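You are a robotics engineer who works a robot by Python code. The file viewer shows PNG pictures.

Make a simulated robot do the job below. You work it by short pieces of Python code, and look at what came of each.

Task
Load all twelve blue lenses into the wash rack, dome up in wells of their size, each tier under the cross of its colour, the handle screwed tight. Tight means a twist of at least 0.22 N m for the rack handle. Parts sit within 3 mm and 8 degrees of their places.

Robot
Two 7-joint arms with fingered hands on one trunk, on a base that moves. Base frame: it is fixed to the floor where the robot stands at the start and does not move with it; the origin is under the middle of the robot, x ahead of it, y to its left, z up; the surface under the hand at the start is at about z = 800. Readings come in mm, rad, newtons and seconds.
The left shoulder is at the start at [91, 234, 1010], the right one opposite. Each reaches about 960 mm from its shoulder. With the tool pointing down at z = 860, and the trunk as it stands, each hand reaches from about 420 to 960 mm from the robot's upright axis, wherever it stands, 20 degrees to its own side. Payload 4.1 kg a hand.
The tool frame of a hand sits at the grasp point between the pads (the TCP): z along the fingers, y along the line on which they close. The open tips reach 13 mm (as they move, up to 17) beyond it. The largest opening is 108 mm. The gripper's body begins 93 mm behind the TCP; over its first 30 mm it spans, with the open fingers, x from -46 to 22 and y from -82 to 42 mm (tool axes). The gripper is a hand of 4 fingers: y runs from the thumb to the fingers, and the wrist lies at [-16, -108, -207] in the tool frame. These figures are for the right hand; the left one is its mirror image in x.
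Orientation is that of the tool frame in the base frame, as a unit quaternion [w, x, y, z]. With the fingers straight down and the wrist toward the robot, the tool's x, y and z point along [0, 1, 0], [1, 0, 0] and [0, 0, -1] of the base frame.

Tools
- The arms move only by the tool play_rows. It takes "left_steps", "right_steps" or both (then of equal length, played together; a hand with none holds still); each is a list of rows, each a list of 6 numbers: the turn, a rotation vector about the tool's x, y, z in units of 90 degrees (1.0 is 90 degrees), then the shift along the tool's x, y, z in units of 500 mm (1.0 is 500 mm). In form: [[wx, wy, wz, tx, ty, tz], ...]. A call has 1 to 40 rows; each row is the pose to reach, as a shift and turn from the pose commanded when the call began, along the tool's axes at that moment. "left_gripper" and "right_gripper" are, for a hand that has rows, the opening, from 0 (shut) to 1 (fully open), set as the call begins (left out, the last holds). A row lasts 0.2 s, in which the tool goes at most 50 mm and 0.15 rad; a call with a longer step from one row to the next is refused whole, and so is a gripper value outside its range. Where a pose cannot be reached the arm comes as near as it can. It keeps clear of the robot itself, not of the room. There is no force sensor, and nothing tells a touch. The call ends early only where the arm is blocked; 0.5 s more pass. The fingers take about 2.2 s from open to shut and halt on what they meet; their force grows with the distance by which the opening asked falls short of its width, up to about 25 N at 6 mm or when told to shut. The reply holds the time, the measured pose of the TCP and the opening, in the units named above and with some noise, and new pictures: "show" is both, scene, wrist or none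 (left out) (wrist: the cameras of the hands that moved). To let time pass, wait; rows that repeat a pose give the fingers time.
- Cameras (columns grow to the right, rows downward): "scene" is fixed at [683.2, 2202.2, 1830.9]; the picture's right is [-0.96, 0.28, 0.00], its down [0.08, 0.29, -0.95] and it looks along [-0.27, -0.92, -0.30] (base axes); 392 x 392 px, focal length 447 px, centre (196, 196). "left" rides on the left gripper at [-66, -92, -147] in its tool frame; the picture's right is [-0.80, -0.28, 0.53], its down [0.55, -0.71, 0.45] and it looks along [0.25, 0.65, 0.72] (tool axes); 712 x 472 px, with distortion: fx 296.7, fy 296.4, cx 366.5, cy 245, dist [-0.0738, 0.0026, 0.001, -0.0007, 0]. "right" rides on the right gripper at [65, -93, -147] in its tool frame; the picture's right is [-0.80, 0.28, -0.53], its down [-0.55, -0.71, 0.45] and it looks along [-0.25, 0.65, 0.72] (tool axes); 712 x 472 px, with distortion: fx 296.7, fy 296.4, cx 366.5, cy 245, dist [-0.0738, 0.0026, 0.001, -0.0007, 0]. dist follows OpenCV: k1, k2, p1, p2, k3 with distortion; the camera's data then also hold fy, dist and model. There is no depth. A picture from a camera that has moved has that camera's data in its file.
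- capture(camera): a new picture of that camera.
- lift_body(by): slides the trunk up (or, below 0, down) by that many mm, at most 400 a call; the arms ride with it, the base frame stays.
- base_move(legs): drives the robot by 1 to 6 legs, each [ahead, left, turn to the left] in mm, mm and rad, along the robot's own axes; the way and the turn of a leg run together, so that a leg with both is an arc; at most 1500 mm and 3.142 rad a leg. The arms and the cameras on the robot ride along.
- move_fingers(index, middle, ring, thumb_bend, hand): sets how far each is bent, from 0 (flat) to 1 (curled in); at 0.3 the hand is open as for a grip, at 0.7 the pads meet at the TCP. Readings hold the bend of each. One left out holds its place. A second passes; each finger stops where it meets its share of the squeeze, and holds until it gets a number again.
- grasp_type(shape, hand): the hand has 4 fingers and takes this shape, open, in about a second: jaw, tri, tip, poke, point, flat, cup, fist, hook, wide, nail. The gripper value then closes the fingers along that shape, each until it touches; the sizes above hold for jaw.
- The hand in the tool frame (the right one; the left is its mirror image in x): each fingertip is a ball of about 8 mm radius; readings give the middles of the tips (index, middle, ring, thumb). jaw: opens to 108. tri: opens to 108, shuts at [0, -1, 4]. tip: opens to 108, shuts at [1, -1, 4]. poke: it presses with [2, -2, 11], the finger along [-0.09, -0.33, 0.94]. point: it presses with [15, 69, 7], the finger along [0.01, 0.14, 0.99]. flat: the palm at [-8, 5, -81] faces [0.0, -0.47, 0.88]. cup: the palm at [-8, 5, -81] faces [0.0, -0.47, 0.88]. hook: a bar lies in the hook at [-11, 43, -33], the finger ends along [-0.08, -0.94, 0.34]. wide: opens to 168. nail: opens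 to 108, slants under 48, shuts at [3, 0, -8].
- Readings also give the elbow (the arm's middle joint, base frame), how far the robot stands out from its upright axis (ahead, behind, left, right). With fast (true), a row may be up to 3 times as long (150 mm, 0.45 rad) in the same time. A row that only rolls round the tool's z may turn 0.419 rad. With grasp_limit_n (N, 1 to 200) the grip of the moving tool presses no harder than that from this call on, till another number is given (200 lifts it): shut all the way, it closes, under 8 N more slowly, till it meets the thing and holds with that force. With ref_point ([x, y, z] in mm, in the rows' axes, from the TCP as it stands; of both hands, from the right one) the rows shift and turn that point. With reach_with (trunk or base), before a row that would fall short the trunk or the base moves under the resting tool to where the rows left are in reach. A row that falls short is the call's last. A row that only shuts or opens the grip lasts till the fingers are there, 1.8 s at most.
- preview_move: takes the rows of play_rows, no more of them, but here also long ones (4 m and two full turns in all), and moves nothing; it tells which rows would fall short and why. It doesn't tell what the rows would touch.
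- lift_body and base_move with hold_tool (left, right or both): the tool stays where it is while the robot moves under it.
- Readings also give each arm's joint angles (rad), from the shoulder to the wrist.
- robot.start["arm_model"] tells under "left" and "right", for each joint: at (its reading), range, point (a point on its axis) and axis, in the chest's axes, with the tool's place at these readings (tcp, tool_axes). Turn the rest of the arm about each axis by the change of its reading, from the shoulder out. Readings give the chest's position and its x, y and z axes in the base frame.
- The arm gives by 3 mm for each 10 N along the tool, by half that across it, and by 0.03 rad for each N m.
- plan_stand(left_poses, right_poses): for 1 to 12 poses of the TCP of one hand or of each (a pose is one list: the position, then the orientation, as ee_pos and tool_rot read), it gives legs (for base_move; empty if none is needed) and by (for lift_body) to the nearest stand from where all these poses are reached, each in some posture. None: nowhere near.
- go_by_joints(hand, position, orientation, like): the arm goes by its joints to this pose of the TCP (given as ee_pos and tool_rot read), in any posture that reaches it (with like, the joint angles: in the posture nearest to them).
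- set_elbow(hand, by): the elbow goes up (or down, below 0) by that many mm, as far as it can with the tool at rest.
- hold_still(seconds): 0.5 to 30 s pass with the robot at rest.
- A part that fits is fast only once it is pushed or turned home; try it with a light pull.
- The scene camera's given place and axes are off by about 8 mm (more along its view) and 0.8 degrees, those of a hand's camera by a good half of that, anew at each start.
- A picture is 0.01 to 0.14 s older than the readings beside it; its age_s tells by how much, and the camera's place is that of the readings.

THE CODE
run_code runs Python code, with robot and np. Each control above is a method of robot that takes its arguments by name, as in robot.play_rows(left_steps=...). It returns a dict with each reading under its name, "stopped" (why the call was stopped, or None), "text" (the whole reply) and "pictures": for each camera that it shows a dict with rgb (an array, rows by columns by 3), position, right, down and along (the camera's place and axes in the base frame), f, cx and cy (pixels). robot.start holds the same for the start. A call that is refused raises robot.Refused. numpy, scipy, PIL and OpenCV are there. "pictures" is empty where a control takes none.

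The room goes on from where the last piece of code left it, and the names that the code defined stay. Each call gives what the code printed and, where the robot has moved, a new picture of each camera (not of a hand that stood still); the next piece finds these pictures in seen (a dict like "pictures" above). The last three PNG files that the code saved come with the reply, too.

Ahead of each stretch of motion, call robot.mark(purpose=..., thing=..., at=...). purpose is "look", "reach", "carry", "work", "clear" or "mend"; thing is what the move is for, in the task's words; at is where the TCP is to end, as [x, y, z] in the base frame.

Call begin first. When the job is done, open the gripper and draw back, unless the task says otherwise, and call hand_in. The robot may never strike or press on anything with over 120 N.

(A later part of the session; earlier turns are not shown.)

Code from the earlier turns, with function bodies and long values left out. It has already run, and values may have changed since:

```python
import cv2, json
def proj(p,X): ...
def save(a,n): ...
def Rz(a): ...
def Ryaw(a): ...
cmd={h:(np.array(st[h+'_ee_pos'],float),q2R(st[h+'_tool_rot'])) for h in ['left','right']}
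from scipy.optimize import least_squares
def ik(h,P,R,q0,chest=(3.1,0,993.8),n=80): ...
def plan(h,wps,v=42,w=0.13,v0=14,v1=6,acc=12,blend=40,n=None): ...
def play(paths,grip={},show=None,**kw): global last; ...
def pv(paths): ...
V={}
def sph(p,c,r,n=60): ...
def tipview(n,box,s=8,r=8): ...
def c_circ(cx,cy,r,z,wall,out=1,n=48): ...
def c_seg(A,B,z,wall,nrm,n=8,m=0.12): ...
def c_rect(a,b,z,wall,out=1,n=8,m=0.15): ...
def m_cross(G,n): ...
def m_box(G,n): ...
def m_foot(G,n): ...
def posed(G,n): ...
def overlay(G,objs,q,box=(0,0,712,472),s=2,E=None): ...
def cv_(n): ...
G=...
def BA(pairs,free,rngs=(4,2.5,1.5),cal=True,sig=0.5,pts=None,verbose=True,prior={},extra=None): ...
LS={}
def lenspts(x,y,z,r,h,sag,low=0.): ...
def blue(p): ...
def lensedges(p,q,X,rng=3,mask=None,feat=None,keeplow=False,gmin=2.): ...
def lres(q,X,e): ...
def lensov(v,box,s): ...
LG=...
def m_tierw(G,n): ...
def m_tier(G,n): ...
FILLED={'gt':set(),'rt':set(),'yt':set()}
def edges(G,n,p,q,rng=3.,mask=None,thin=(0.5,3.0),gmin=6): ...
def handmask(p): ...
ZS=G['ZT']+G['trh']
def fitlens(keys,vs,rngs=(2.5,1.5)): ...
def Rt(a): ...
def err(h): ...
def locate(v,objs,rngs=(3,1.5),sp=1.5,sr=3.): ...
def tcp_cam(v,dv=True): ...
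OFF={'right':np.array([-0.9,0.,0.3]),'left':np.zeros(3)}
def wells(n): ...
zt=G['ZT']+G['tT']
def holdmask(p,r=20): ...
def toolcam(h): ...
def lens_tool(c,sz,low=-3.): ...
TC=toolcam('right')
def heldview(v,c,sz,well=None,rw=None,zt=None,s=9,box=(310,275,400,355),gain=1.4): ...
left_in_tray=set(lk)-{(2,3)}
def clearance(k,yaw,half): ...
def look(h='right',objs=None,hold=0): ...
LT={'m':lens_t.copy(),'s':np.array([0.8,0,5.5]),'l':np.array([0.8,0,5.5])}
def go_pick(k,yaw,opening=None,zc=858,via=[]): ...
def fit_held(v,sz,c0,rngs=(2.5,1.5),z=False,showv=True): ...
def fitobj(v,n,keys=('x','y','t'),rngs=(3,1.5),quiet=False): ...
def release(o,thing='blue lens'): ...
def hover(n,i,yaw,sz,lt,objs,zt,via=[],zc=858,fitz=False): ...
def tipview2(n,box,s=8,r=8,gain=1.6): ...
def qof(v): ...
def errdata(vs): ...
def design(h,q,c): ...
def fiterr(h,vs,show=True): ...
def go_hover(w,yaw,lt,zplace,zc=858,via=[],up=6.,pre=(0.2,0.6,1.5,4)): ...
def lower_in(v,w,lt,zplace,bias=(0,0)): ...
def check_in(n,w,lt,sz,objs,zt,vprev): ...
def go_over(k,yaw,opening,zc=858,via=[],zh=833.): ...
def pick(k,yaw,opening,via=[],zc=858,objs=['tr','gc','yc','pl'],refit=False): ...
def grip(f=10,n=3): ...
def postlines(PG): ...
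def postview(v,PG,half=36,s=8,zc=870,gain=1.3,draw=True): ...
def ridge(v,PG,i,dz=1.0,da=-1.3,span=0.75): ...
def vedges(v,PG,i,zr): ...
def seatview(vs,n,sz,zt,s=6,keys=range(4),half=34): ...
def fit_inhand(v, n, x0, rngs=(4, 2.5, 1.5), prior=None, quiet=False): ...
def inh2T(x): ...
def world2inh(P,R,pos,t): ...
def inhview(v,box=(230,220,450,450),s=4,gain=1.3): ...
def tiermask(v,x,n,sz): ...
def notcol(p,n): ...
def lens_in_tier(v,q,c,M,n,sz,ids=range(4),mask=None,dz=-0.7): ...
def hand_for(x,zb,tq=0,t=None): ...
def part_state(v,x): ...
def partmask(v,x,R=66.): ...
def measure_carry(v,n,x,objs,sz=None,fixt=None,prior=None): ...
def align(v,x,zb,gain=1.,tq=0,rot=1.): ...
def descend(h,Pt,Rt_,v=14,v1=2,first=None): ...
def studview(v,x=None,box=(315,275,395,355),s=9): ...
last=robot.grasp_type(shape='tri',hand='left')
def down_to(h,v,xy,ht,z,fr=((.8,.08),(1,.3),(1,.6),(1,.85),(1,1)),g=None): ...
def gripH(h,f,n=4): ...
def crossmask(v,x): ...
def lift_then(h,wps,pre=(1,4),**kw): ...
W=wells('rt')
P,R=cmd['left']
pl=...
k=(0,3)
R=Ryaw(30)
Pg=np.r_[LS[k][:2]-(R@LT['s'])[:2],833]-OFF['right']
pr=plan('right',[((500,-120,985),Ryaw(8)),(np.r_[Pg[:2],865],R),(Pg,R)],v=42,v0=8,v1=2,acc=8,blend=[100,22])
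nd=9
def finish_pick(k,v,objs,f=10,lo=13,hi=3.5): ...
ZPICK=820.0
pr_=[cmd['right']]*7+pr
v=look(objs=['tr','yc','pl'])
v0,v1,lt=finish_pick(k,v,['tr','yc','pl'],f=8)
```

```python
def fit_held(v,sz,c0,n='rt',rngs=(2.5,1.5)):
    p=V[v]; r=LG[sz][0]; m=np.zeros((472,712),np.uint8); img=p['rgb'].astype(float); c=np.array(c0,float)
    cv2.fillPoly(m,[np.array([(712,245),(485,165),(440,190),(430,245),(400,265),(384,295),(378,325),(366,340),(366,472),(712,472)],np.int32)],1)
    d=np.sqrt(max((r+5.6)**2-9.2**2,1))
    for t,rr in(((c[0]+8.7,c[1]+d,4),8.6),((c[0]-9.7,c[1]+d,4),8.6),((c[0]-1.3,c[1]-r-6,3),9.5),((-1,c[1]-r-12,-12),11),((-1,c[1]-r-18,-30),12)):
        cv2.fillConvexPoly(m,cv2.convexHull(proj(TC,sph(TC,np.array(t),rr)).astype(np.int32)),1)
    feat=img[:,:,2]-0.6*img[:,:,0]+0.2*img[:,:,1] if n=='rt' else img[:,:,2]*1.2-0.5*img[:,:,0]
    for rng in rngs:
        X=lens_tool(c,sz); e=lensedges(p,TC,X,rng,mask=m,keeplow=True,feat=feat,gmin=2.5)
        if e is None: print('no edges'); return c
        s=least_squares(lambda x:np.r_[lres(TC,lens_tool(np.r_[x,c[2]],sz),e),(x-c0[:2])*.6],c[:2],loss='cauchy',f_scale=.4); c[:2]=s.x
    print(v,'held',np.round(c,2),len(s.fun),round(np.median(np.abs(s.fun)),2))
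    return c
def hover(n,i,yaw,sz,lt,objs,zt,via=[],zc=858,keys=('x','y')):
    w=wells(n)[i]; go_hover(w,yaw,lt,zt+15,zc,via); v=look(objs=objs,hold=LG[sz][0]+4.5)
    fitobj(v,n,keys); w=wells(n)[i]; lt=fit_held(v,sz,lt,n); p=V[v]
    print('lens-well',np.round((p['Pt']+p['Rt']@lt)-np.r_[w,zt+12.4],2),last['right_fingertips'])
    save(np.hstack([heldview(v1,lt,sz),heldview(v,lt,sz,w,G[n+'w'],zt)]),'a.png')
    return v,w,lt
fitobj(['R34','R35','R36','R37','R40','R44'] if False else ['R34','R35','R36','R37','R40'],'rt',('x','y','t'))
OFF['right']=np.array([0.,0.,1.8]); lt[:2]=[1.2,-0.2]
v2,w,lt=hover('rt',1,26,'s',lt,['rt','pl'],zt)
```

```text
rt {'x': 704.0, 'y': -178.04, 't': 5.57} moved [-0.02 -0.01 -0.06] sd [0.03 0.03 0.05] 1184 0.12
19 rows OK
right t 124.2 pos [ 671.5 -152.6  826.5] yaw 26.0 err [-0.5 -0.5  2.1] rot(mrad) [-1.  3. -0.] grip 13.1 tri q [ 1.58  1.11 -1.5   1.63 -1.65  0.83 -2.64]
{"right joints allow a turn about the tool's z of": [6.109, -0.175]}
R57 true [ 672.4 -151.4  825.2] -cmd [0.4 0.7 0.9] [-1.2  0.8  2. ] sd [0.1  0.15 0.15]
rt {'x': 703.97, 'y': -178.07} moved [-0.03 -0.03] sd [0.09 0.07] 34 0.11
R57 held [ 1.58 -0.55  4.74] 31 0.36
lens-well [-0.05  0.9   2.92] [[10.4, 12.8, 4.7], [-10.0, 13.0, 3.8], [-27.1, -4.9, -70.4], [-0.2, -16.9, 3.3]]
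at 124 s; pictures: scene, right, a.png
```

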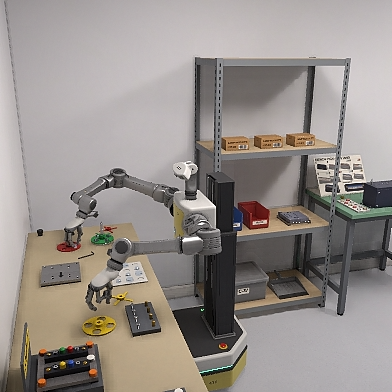

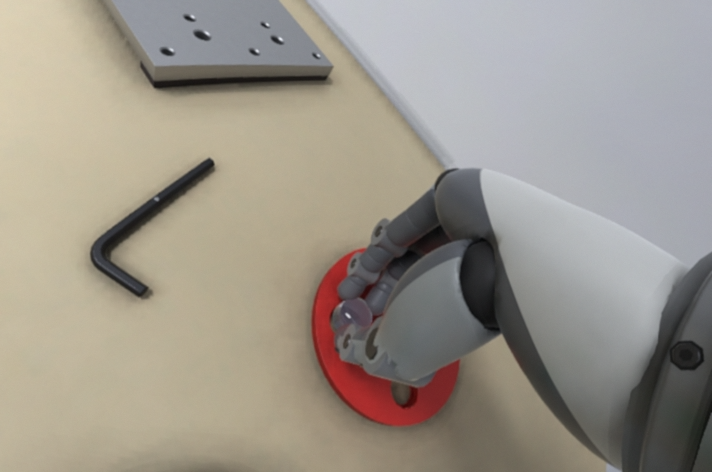

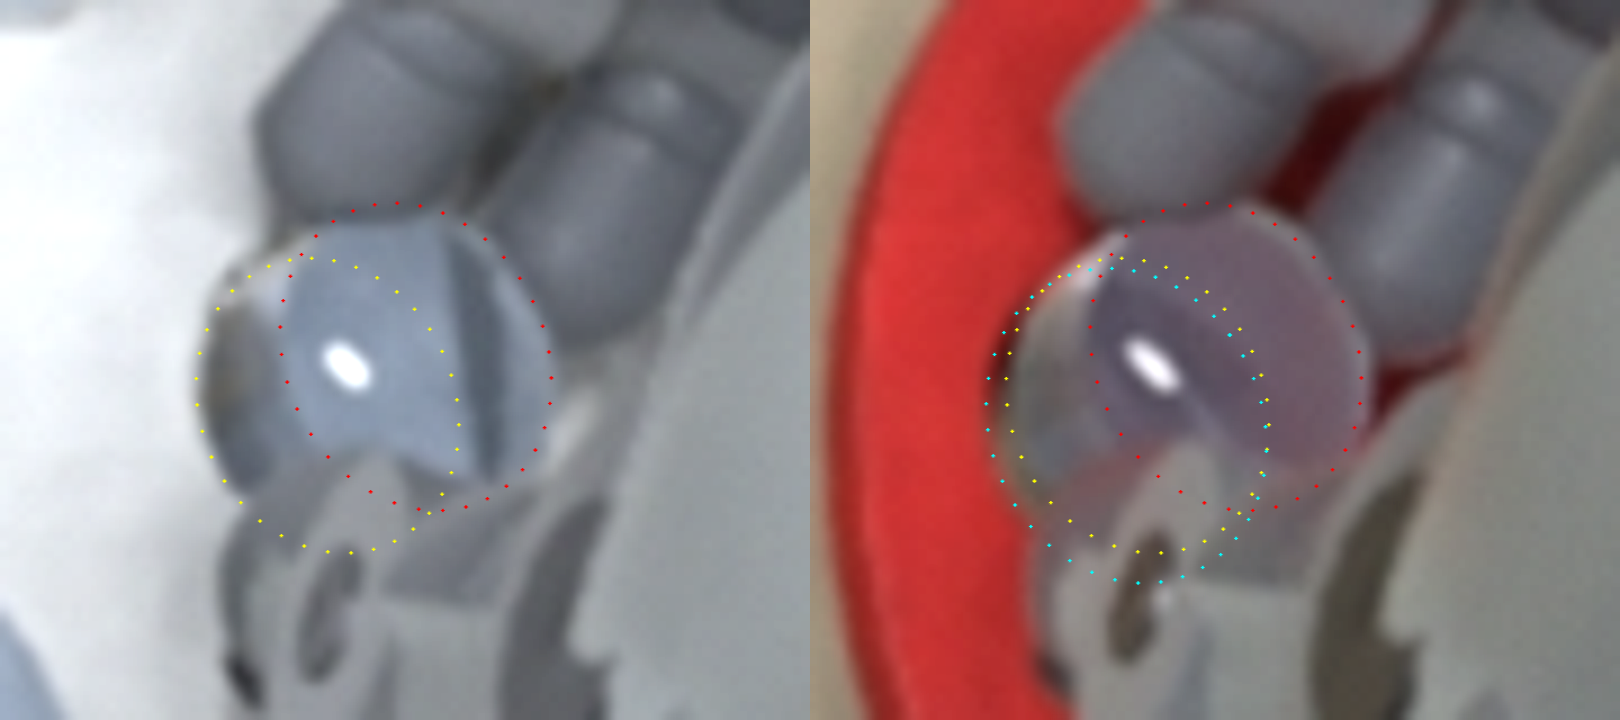

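```python
lt=np.array([1.1,0.2,4.8])
lower_in(v2,w,lt,819.5); v3=check_in('rt',w,lt,'s',['rt','pl'],zt,v2)
```

```text
corr [-0.83 -0.8   0.  ] -5.7
right t 125.5 pos [ 669.6 -154.3  820.4] yaw 26.0 err [-1.5 -1.4  1.8] rot(mrad) [-2.  1. -0.] grip 13.1 tri q [ 1.57  1.11 -1.5   1.64 -1.66  0.83 -2.64]
{"right joints allow a turn about the tool's z of": [6.109, -0.175]}
R58 true [ 671.6 -152.3  819.6] -cmd [0.4 0.6 1. ] [-0.6 -0.5  2.1] sd [0.09 0.15 0.16]
lens-well [ 0.03 -0.06 -2.77] [[10.4, 12.8, 4.7], [-10.0, 13.0, 3.8], [-27.1, -4.9, -70.4], [-0.2, -16.9, 3.3]]
at 125 s; pictures: scene, right, a.png
```

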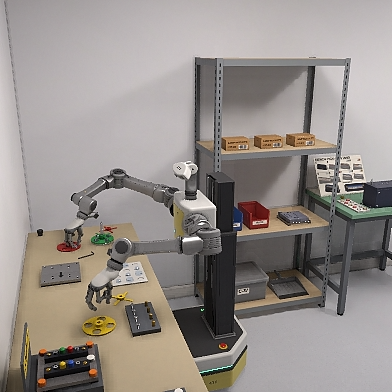

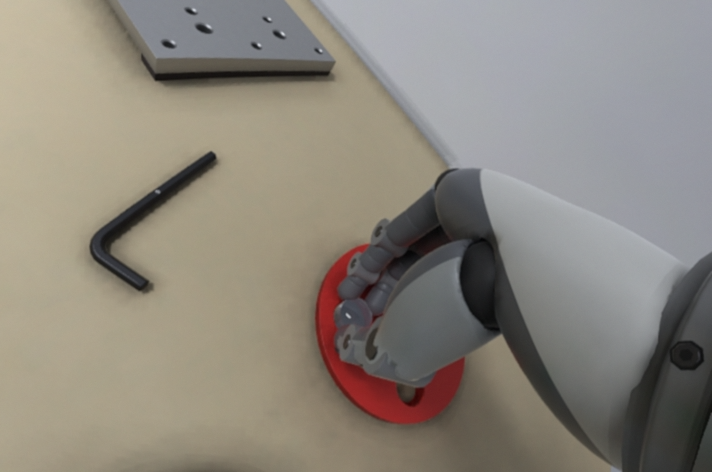

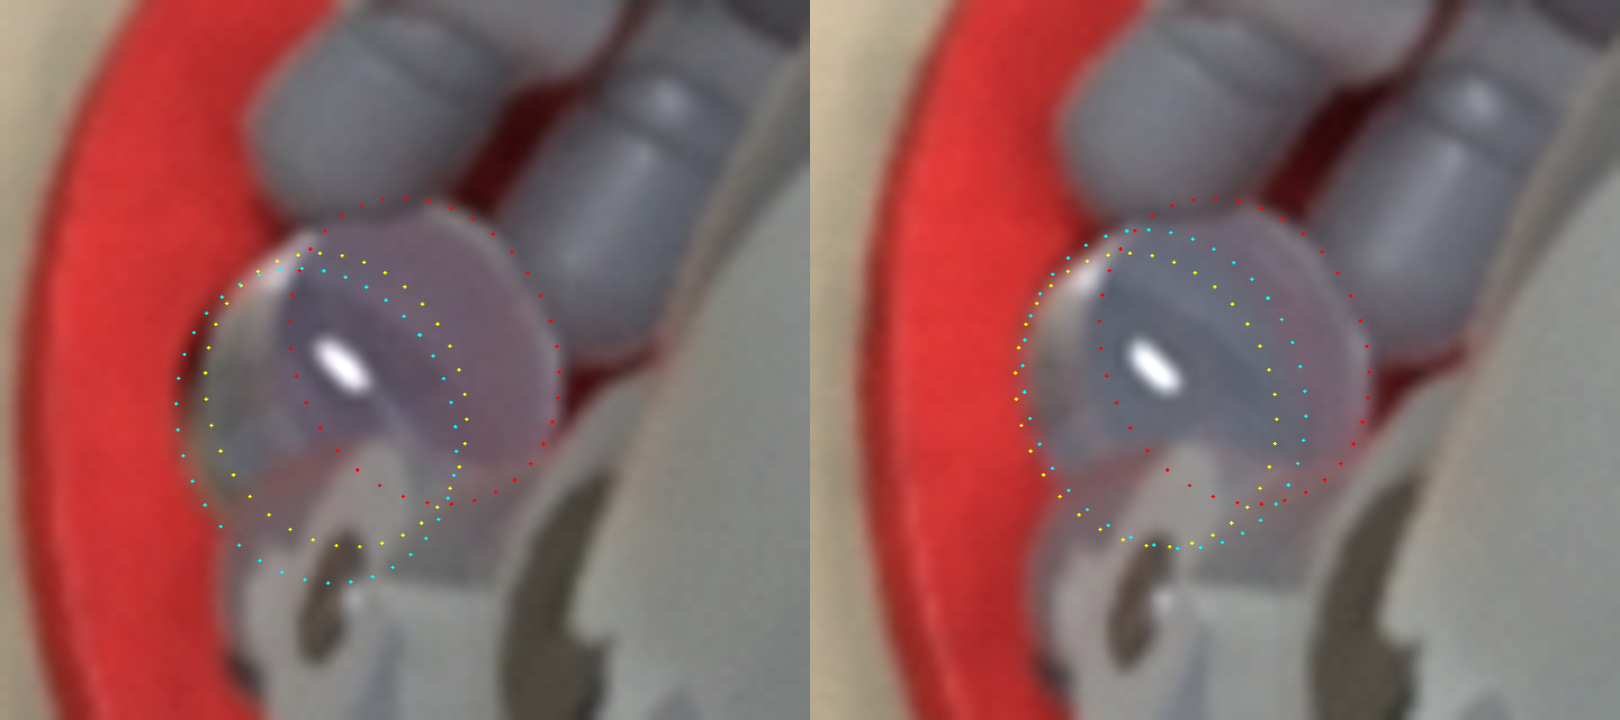

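```python
def fit_held(v,sz,c0,n='rt',rngs=(2.5,1.5)):
    p=V[v]; r=LG[sz][0]; m=np.zeros((472,712),np.uint8); img=p['rgb'].astype(float); c=np.array(c0,float)
    cv2.fillPoly(m,[np.array([(712,245),(485,165),(440,190),(430,245),(400,265),(384,295),(378,325),(366,340),(366,472),(712,472)],np.int32)],1)
    d=np.sqrt(max((r+5.6)**2-9.2**2,1))
    for t,rr in(((c[0]+8.7,c[1]+d,4),7.6),((c[0]-9.7,c[1]+d,4),7.6),((c[0]-1.3,c[1]-r-6,3),9.5),((-1,c[1]-r-12,-12),11),((-1,c[1]-r-18,-30),12)):
        cv2.fillConvexPoly(m,cv2.convexHull(proj(TC,sph(TC,np.array(t),rr)).astype(np.int32)),1)
    feat=img[:,:,2]*.6+img[:,:,1]*.3-0.3*img[:,:,0] if n=='rt' else img[:,:,2]*1.2-0.5*img[:,:,0]
    for rng in rngs:
        X=lens_tool(c,sz); e=lensedges(p,TC,X,rng,mask=m,keeplow=True,feat=feat,gmin=2.5)
        if e is None: print('no edges'); return c
        kp=(e[4][:,0]>-0.8); e=tuple(a[kp] for a in e)
        s=least_squares(lambda x:np.r_[lres(TC,lens_tool(np.r_[x,c[2]],sz),e)-0*0.2,(x-c0[:2])*1.],c[:2],loss='cauchy',f_scale=.4); c[:2]=s.x
    print(v,'held',np.round(c,2),len(s.fun),round(np.median(np.abs(s.fun)),2))
    return c
fit_held(v2,'s',lt); fit_held(v3,'s',lt)
LT['s']=np.array([1.1,0.1,5.0])
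release(0.26); FILLED['rt'].add(1); print(last['right_fingertips']); vrel=look(objs=['rt','pl'])
def pick(k,yaw,opening,via=[],zc=858,objs=['tr','yc','pl'],f=8):
    go_over(k,yaw,opening,zc,via); v=look(objs=objs); fitlens([k],[v])
    return finish_pick(k,v,objs,f)
OFF['right']=np.array([-1.5,0.3,2.2])
v0,v1,lt=pick((1,1),30,0.30)
OFF['right']=np.array([0.3,0.5,1.])
v2,w,lt=hover('rt',3,10,'s',lt,['rt','pl'],zt)
save(seatview([vrel,v2],'rt','s',zt,keys=[1]),'b.png')
```

```text
R57 held [1.09 0.69 4.8 ] 20 0.29
R58 held [1.05 0.41 4.8 ] 21 0.24
right t 127.0 pos [ 669.4 -154.3  820. ] yaw 26.0 err [-1.7 -1.4  1.4] rot(mrad) [-1.  3. -0.] grip 32.4 tri q [ 1.57  1.11 -1.5   1.64 -1.66  0.83 -2.64]
{"right joints allow a turn about the tool's z of": [6.109, -0.175]}
[[8.8, 23.6, 4.3], [-9.4, 20.7, 4.2], [-26.2, -7.1, -60.5], [-1.7, -23.8, 3.5]]
R59 true [ 671.2 -152.2  819.1] -cmd [0.1 0.7 0.5] [-0.6 -0.3  1.9] sd [0.11 0.16 0.16]
18 rows OK
right t 131.0 pos [439.7 252.  834. ] yaw 29.7 err [-0.7  0.2  3.2] rot(mrad) [-4.  5. -4.] grip 32.9 tri q [ 1.97  0.2  -1.44  1.64 -1.89  1.2  -1.68]
{"right joints allow a turn about the tool's z of": [1.047, -0.873]}
R60 true [439.8 252.8 833.2] -cmd [-0.6  1.   2.4] [-4.3  3.2 -3.7] sd [0.16 0.08 0.11]
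(1, 1) s [438.5 253.2] 38 0.14
corr [-0.8 -0.5  0. ] -13.2
right t 132.2 pos [437.4 252.3 820.9] yaw 29.7 err [-2.4  1.   3.3] rot(mrad) [-4.  5. -4.] grip 32.9 tri q [ 1.96  0.19 -1.45  1.65 -1.91  1.19 -1.66]
{"right joints allow a turn about the tool's z of": [1.047, -0.873]}
R61 true [438.2 252.4 820.4] -cmd [-1.5  1.1  2.8] [-3.5  2.7 -3.9] sd [0.14 0.07 0.1 ]
lens in tool [0.6 0.7 5.2] [[8.8, 23.6, 4.3], [-9.7, 24.1, 4.6], [-26.2, -7.1, -60.5], [-2.0, -25.1, 2.7]]
right t 133.9 pos [437.3 252.1 821.1] yaw 29.7 err [-2.5  0.8  3.5] rot(mrad) [-4.  5. -4.] grip 15.4 tri q [ 1.96  0.19 -1.45  1.65 -1.91  1.19 -1.66]
{"right joints allow a turn about the tool's z of": [1.047, -0.873]}
[[8.7, 14.2, 4.4], [-8.6, 13.6, 4.6], [-27.3, -7.4, -65.2], [0.0, -17.6, 2.4]]
R62 true [438.1 252.2 820.7] -cmd [-1.6  0.9  3.1] [-4.1  3.3 -3.9] sd [0.14 0.07 0.1 ]
23 rows OK
right t 139.2 pos [ 735.7 -207.7  826.3] yaw 10.1 err [-0.8 -1.1  1.1] rot(mrad) [-2.  1.  2.] grip 14.4 tri q [ 1.6   1.07 -1.54  1.43 -1.69  0.88 -2.51]
{"right joints allow a turn about the tool's z of": [2.269, -0.175]}
R63 true [ 736.3 -205.5  826.1] -cmd [-0.3  1.1  1. ] [-3.8  1.8  0.3] sd [0.06 0.05 0.1 ]
rt {'x': 703.97, 'y': -178.07} moved [ 0. -0.] sd [0.03 0.03] 172 0.15
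R63 held [1.33 1.06 5.47] 21 0.23
lens-well [0.34 0.97 3.08] [[10.4, 12.7, 4.0], [-8.8, 13.9, 3.8], [-26.9, -5.6, -70.6], [0.0, -17.6, 2.4]]
at 139 s; pictures: scene, right, a.png, b.png
```

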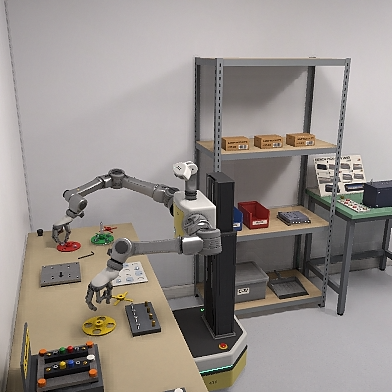

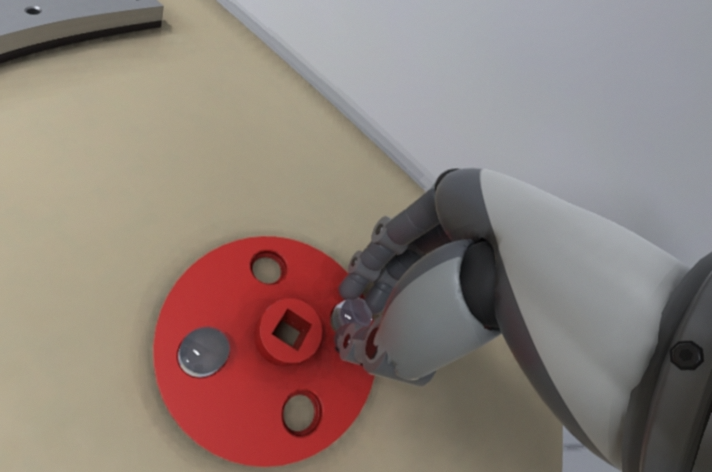

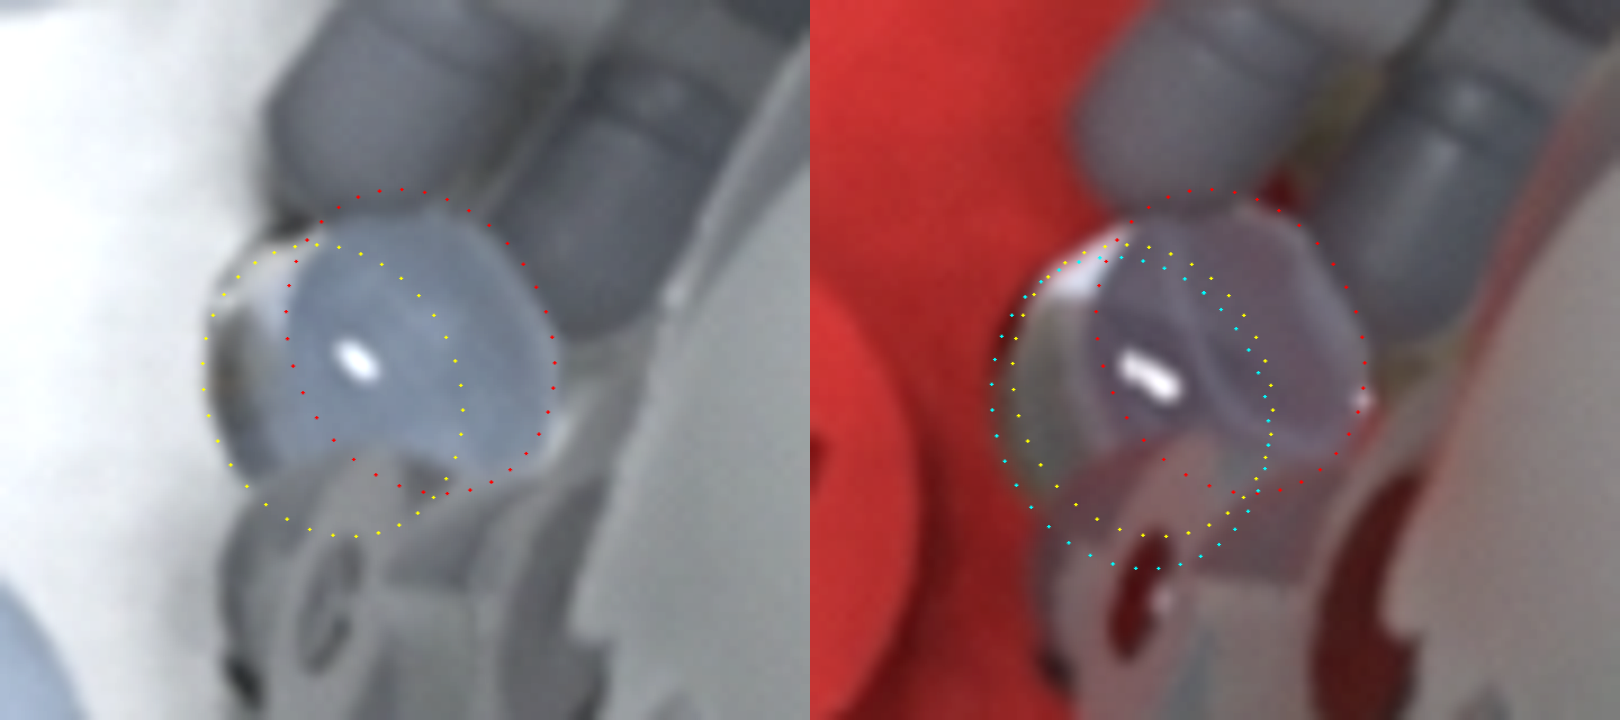

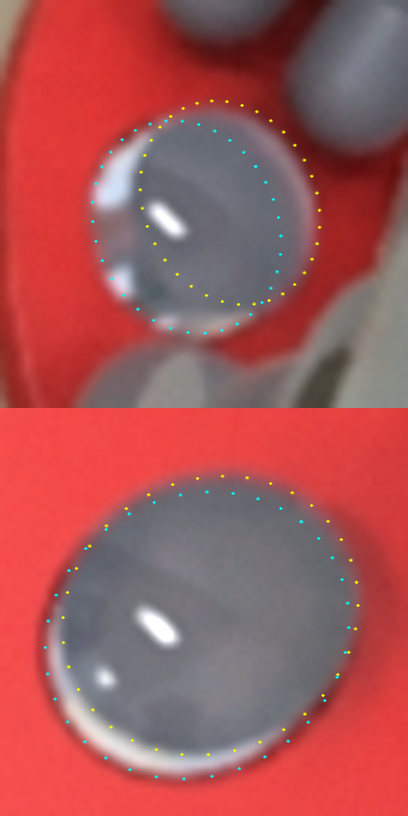

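```python
lt=np.array([1.0,0.7,5.47])
lower_in(v2,w,lt,819.8); v3=check_in('rt',w,lt,'s',['rt','pl'],zt,v2)
```

```text
corr [-0.05 -0.58  0.  ] -6.3
right t 140.5 pos [ 734.9 -208.3  820.4] yaw 10.0 err [-1.6 -1.1  1.6] rot(mrad) [-2.  4. -0.] grip 14.2 tri q [ 1.59  1.07 -1.54  1.44 -1.7   0.87 -2.51]
{"right joints allow a turn about the tool's z of": [2.269, -0.175]}
R64 true [ 736.1 -206.7  820.3] -cmd [-0.4  0.5  1.5] [-3.9  7.4  4.5] sd [0.05 0.05 0.1 ]
lens-well [-0.15 -0.64 -2.71] [[10.4, 12.7, 4.0], [-8.8, 13.9, 3.8], [-26.9, -5.6, -70.6], [0.0, -17.6, 2.4]]
at 141 s; pictures: scene, right, a.png
```

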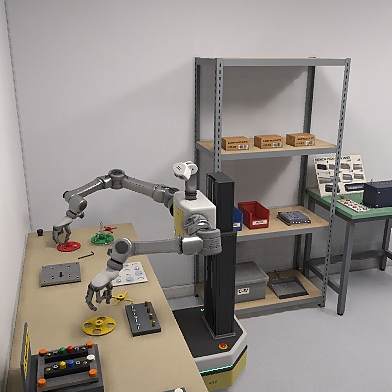

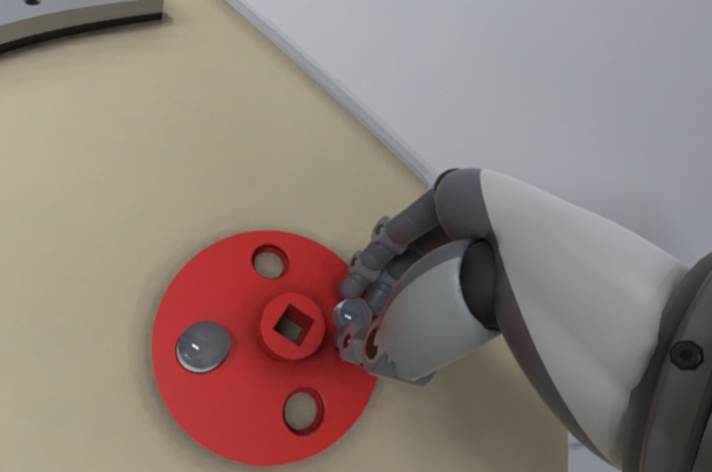

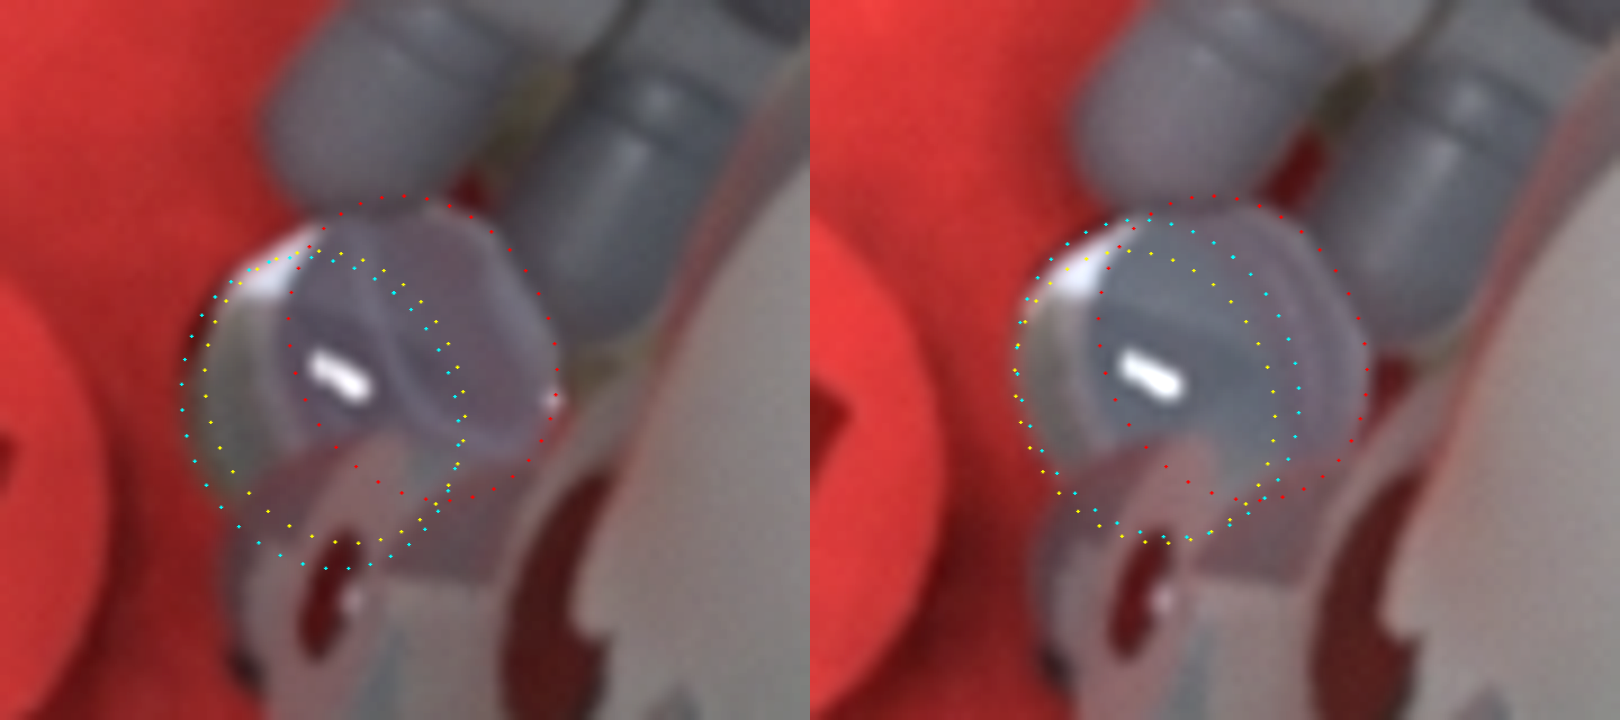

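```python
release(0.26); FILLED['rt'].add(3); print(last['right_fingertips']); vrel=look(objs=['rt','pl'])
save(seatview([vrel],'rt','s',zt,keys=[1,3]),'b.png')
OFF['right']=np.array([-1.5,0.8,2.6]); ZPICK=819.7
v0,v1,lt=pick((0,0),25,0.30,objs=['tr','yc','yt','pl'])
OFF['right']=np.array([-0.2,0.7,1.1])
v2,w,lt=hover('rt',0,-5,'s',lt,['rt','pl'],zt)
```

```text
right t 141.9 pos [ 734.9 -208.3  820.6] yaw 10.0 err [-1.6 -1.1  1.8] rot(mrad) [-2.  4. -0.] grip 27.2 tri q [ 1.59  1.07 -1.54  1.44 -1.7   0.87 -2.51]
{"right joints allow a turn about the tool's z of": [2.269, -0.175]}
[[10.1, 22.2, 3.7], [-8.9, 22.0, 4.3], [-27.5, -8.3, -61.0], [-0.6, -22.3, 3.3]]
R65 true [ 736.5 -206.6  820.6] -cmd [-0.   0.5  1.7] [-4.4  7.7  7.4] sd [0.05 0.06 0.1 ]
21 rows OK
right t 146.4 pos [491.5 304.1 832.7] yaw 24.9 err [-0.6  0.3  2.3] rot(mrad) [ 2.  3. -2.] grip 30.7 tri q [ 1.97  0.08 -1.45  1.33 -1.84  1.18 -1.8 ]
{"right joints allow a turn about the tool's z of": [0.524, -0.873]}
R66 true [491.2 304.7 832.1] -cmd [-0.9  0.8  1.7] [ 2.   4.  -2.9] sd [0.14 0.05 0.18]
(0, 0) s [490.2 305.6] 41 0.14
corr [-0.6 -0.1  0. ] -12.4
right t 147.7 pos [490.7 304.2 820.4] yaw 24.9 err [-0.9  0.5  2.4] rot(mrad) [ 2.  3. -2.] grip 30.7 tri q [ 1.96  0.08 -1.46  1.33 -1.86  1.17 -1.78]
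{"right joints allow a turn about the tool's z of": [0.524, -0.873]}
R67 true [490.7 304.2 820.3] -cmd [-1.   0.5  2.3] [ 2.3  2.8 -3. ] sd [0.13 0.05 0.16]
lens in tool [1.4 0.2 5.1] [[9.4, 23.9, 4.8], [-9.7, 24.5, 3.6], [-26.9, -6.6, -60.0], [-2.1, -25.7, 3.4]]
right t 148.8 pos [490.6 304.2 820.4] yaw 24.9 err [-1.   0.5  2.4] rot(mrad) [ 3.  5. -2.] grip 14.6 tri q [ 1.96  0.08 -1.46  1.33 -1.86  1.17 -1.78]
{"right joints allow a turn about the tool's z of": [0.524, -0.873]}
[[9.5, 13.9, 4.2], [-9.0, 14.1, 4.7], [-26.5, -7.6, -60.9], [-1.1, -18.2, 2.7]]
R68 true [490.7 304.3 820.2] -cmd [-0.9  0.6  2.2] [ 2.8  2.9 -3.1] sd [0.13 0.05 0.16]
22 rows OK
right t 153.7 pos [ 730.4 -146.5  827.6] yaw -4.8 err [-0.5  0.6  2.5] rot(mrad) [-1.  1.  4.] grip 15.1 tri q [ 1.7   0.92 -1.6   1.46 -1.85  1.06 -2.03]
{"right joints allow a turn about the tool's z of": [1.92, -0.524]}
R69 true [ 731.2 -145.3  827.4] -cmd [0.3 1.8 2.3] [-2.3  2.9  5.6] sd [0.09 0.13 0.11]
rt {'x': 704.03, 'y': -178.13} moved [ 0.06 -0.06] sd [0.11 0.1 ] 60 0.3
R69 held [1.2  2.19 5.01] 19 0.21
lens-well [2.52 1.04 4.78] [[8.9, 14.1, 4.5], [-10.3, 12.8, 4.2], [-27.0, -5.2, -70.4], [0.0, -16.7, 3.3]]
at 154 s; pictures: scene, right, b.png, a.png
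```

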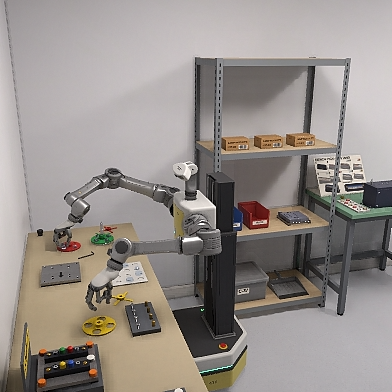

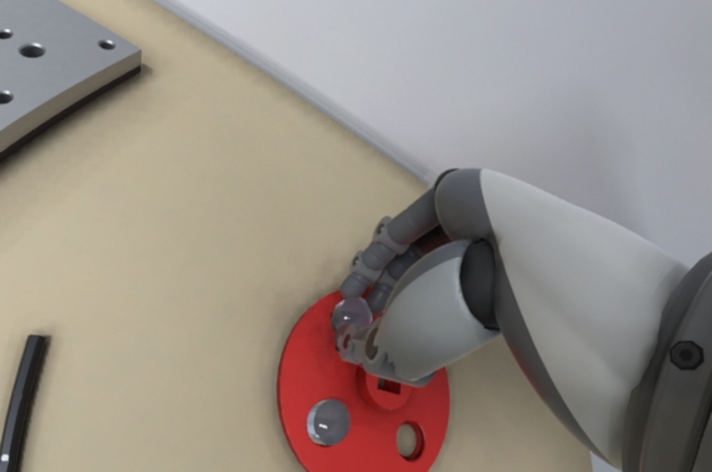

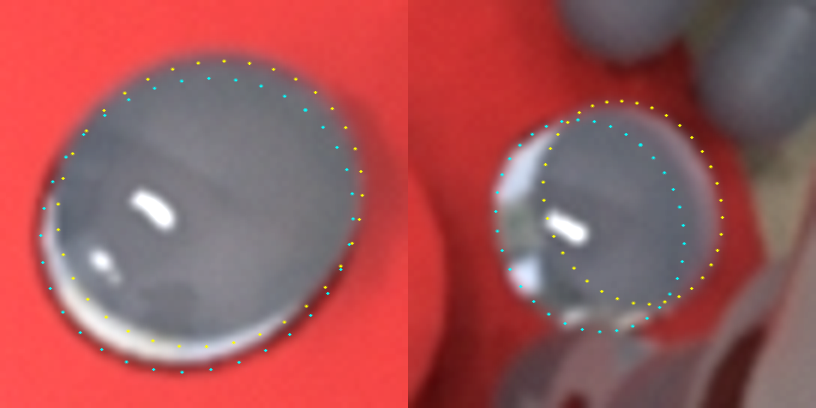

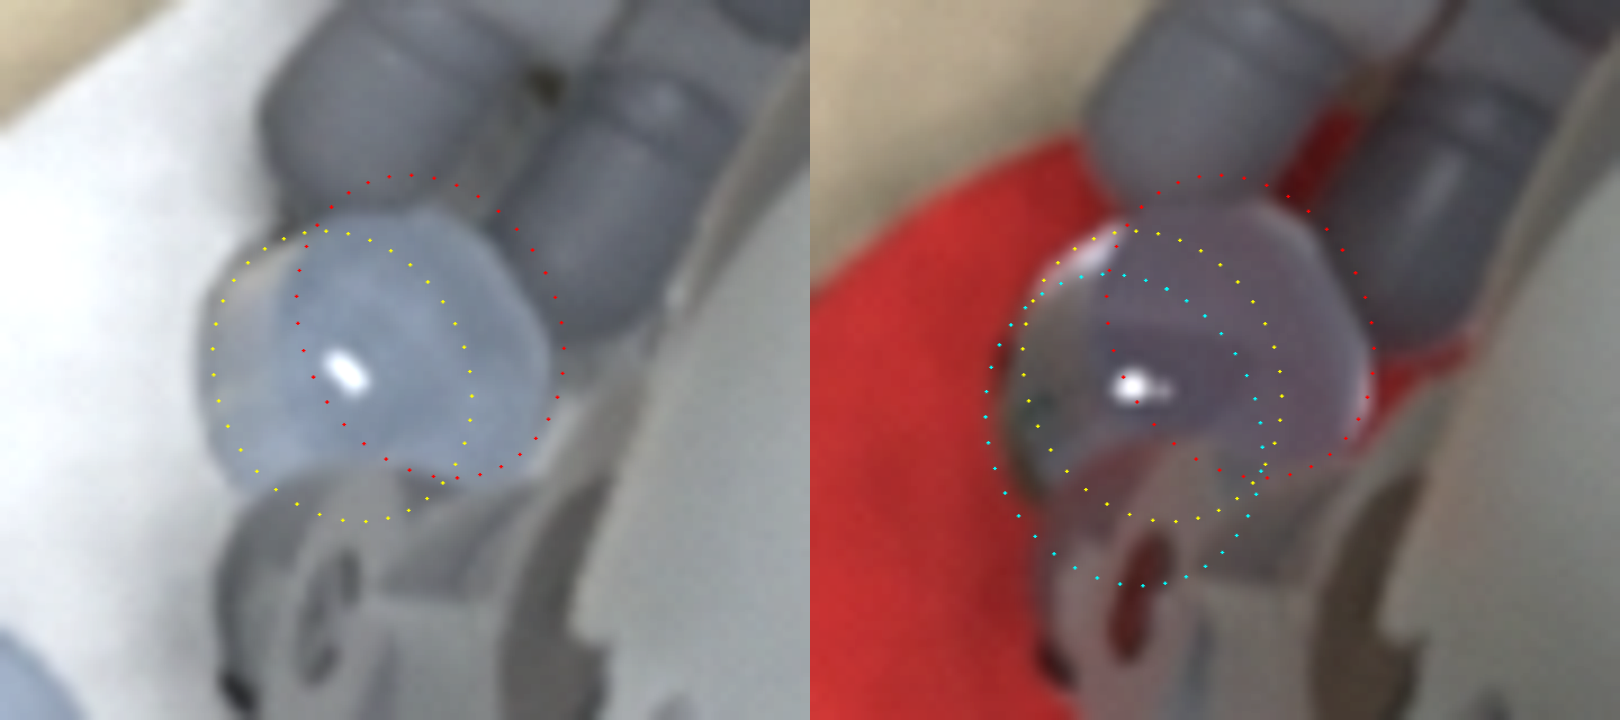

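```python
lt=np.array([1.0,0.6,5.1])
lower_in(v2,w,lt,819.6); v3=check_in('rt',w,lt,'s',['rt','pl'],zt,v2)
```

```text
corr [-0.92 -0.96  0.  ] -7.8
right t 155.0 pos [ 728.6 -148.8  819.2] yaw -4.8 err [-1.4 -0.7  1.9] rot(mrad) [-1.  1.  4.] grip 14.7 tri q [ 1.69  0.92 -1.6   1.47 -1.86  1.05 -2.02]
{"right joints allow a turn about the tool's z of": [2.094, -0.524]}
R70 true [ 730.8 -147.3  819.5] -cmd [0.9 0.8 2.2] [-1.6  3.8  5.9] sd [0.08 0.12 0.1 ]
lens-well [ 0.54 -0.94 -3.2 ] [[8.9, 14.1, 4.5], [-10.1, 14.0, 4.1], [-27.0, -5.2, -70.4], [0.1, -15.9, 2.9]]
at 155 s; pictures: scene, right, a.png
```

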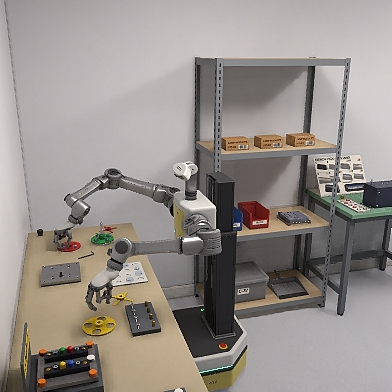

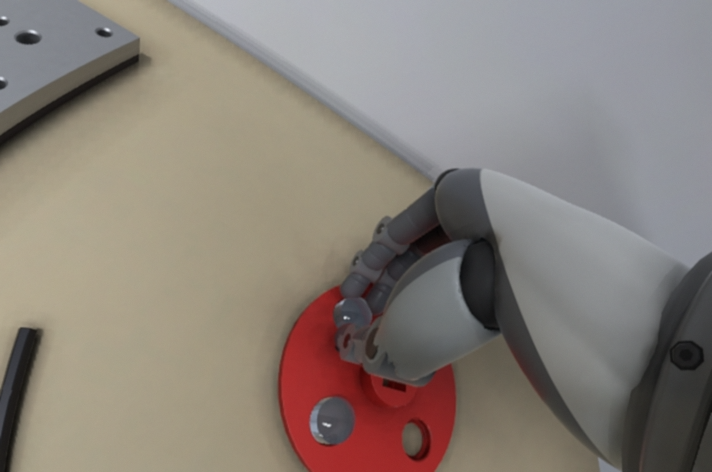

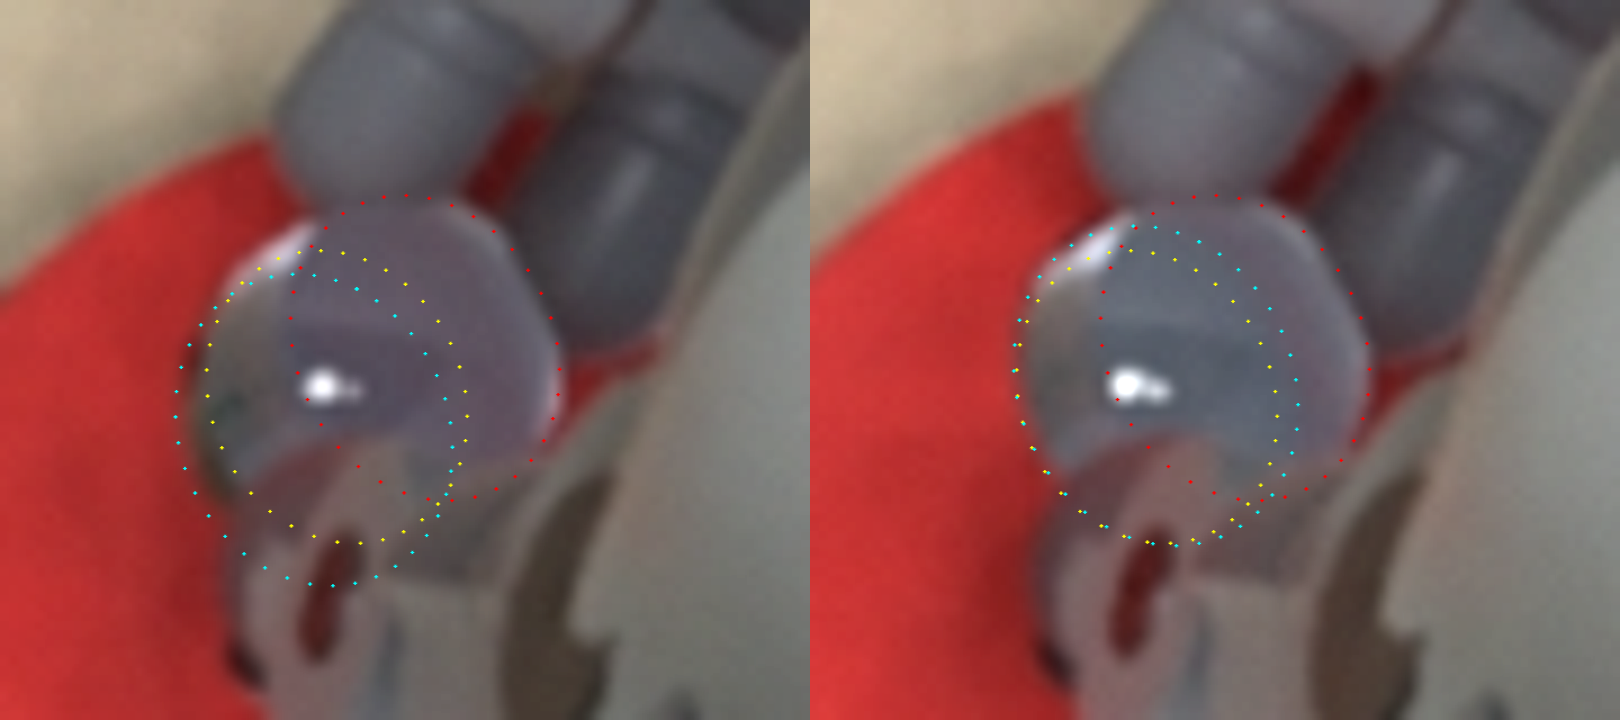

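```python
release(0.26); FILLED['rt'].add(0); print(last['right_fingertips']); vrel=look(objs=['rt','pl'])
save(seatview([vrel],'rt','s',zt,keys=[0,1]),'b.png')
o=lens_in_tier(vrel,cv_(vrel),np.array([G['rt_x'],G['rt_y'],G['ZT']]),Rz(G['rt_t']),'rt','s')
```

```text
right t 156.5 pos [ 728.1 -148.4  819.2] yaw -4.8 err [-1.9 -0.3  1.9] rot(mrad) [-1.  1.  4.] grip 33.4 tri q [ 1.69  0.92 -1.6   1.47 -1.86  1.05 -2.02]
{"right joints allow a turn about the tool's z of": [2.094, -0.524]}
[[9.9, 24.2, 4.1], [-9.8, 23.4, 4.3], [-27.2, -8.8, -59.5], [-2.1, -24.4, 3.0]]
R71 true [ 730.3 -146.8  819.6] -cmd [0.3 1.2 2.3] [-2.1  3.9  5.5] sd [0.08 0.1  0.1 ]
R71 radial, tangential: {0: (0.21, -0.5, 44.0, 0.1)}
at 157 s; pictures: scene, right, b.png
```

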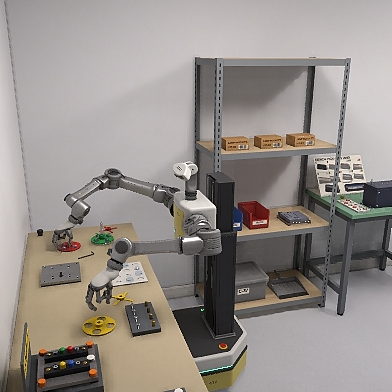

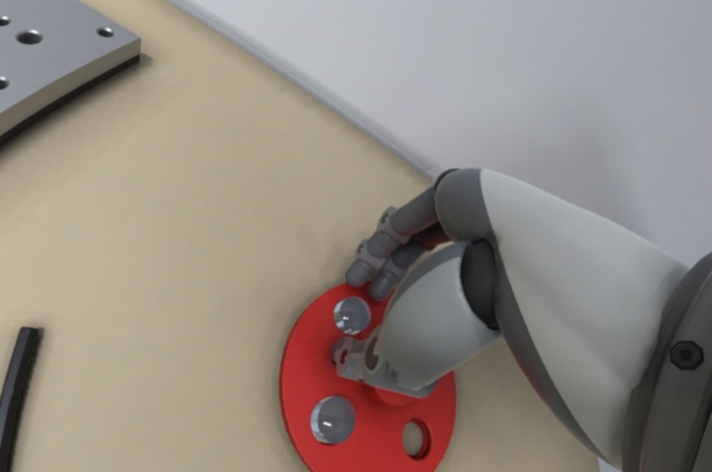

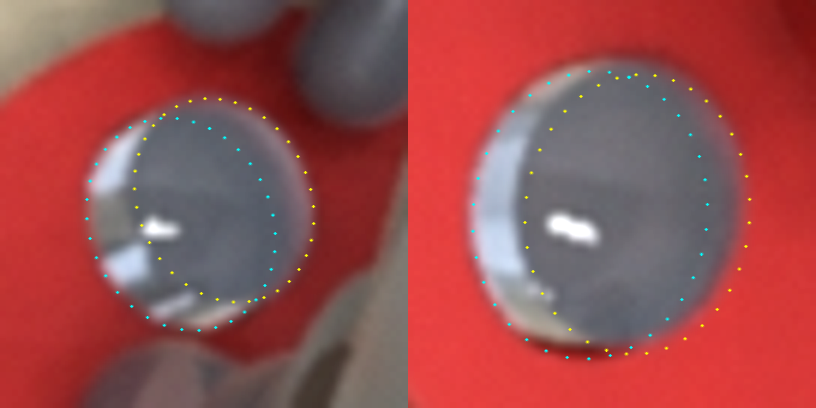

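```python
g0=dict(G); fitobj('R71','rt',('x','y','t')); fitobj('R65','rt',('x','y','t')); G.update(g0)
save(overlay(G,['rt'],cv_('R71'),(265,270,475,472),5),'b.png')
OFF['right']=np.array([-2.,0.5,2.4]); LT['s']=np.array([1.1,0.3,5.0])
v0,v1,lt=pick((2,2),-15,0.30,objs=['tr','yc','pl'])
OFF['right']=np.array([0.,1.,1.8])
v2,w,lt=hover('rt',2,-20,'s',lt,['rt','pl'],zt)
```

```text
rt {'x': 704.18, 'y': -178.19, 't': 4.87} moved [ 0.15 -0.07 -0.7 ] sd [0.08 0.06 0.17] 62 0.13
rt {'x': 703.96, 'y': -178.06, 't': 5.32} moved [-0.22  0.13  0.44] sd [0.02 0.03 0.09] 176 0.13
19 rows OK
right t 160.7 pos [389.3 200.2 832.9] yaw -15.0 err [0.9 0.8 2.3] rot(mrad) [-0. -3.  1.] grip 31.2 tri q [ 2.09  0.09 -1.46  1.67 -1.69  1.63 -0.88]
{"right joints allow a turn about the tool's z of": [5.236, -1.745]}
R72 true [387.3 199.4 832.3] -cmd [-1.1 -0.   1.7] [ 1.7 -1.8 -0.2] sd [0.11 0.06 0.17]
(2, 2) s [386.9 200.9] 37 0.07
corr [-1.   0.5  0. ] -12.6
right t 162.2 pos [386.5 199.  820.6] yaw -15.0 err [-1.1 -0.8  2.6] rot(mrad) [-0. -3.  1.] grip 31.3 tri q [ 2.08  0.07 -1.48  1.68 -1.7   1.62 -0.86]
{"right joints allow a turn about the tool's z of": [5.061, -1.745]}
R73 true [385.  200.  819.9] -cmd [-2.6  0.2  1.9] [ 1.8 -2.   0.5] sd [0.08 0.05 0.16]
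lens in tool [1.4 1.6 4.7] [[9.9, 24.2, 4.1], [-9.8, 23.4, 4.3], [-27.2, -8.8, -59.5], [-2.1, -24.4, 3.0]]
right t 164.1 pos [386.8 199.3 820.8] yaw -15.0 err [-0.8 -0.5  2.8] rot(mrad) [-0. -3.  1.] grip 15.3 tri q [ 2.08  0.07 -1.48  1.68 -1.7   1.62 -0.86]
{"right joints allow a turn about the tool's z of": [5.061, -1.745]}
[[9.1, 13.0, 3.8], [-9.1, 14.5, 3.9], [-27.9, -6.0, -66.8], [-0.3, -16.2, 2.6]]
R74 true [385.3 200.2 820.1] -cmd [-2.2  0.4  2.1] [ 1.6 -2.   0.2] sd [0.09 0.05 0.16]
22 rows OK
right t 169.0 pos [ 676.5 -214.2  825.6] yaw -19.8 err [ 0.1 -1.4  1.2] rot(mrad) [-5.  4.  4.] grip 14.2 tri q [ 1.74  1.07 -1.66  1.69 -1.92  1.2  -1.71]
{"right joints allow a turn about the tool's z of": [5.411, -0.873]}
R75 true [ 676.1 -212.8  825. ] -cmd [-0.3 -0.   0.6] [-3.8  5.9  4.5] sd [0.15 0.11 0.25]
rt {'x': 704.03, 'y': -178.13} moved [ 0. -0.] sd [0.05 0.05] 91 0.11
R75 held [1.44 2.23 4.9 ] 19 0.33
lens-well [ 1.55 -1.35  2.49] [[9.1, 13.0, 3.8], [-9.1, 14.5, 3.9], [-27.1, -3.8, -71.7], [0.2, -15.2, 2.6]]
at 169 s; pictures: scene, right, b.png, a.png
```

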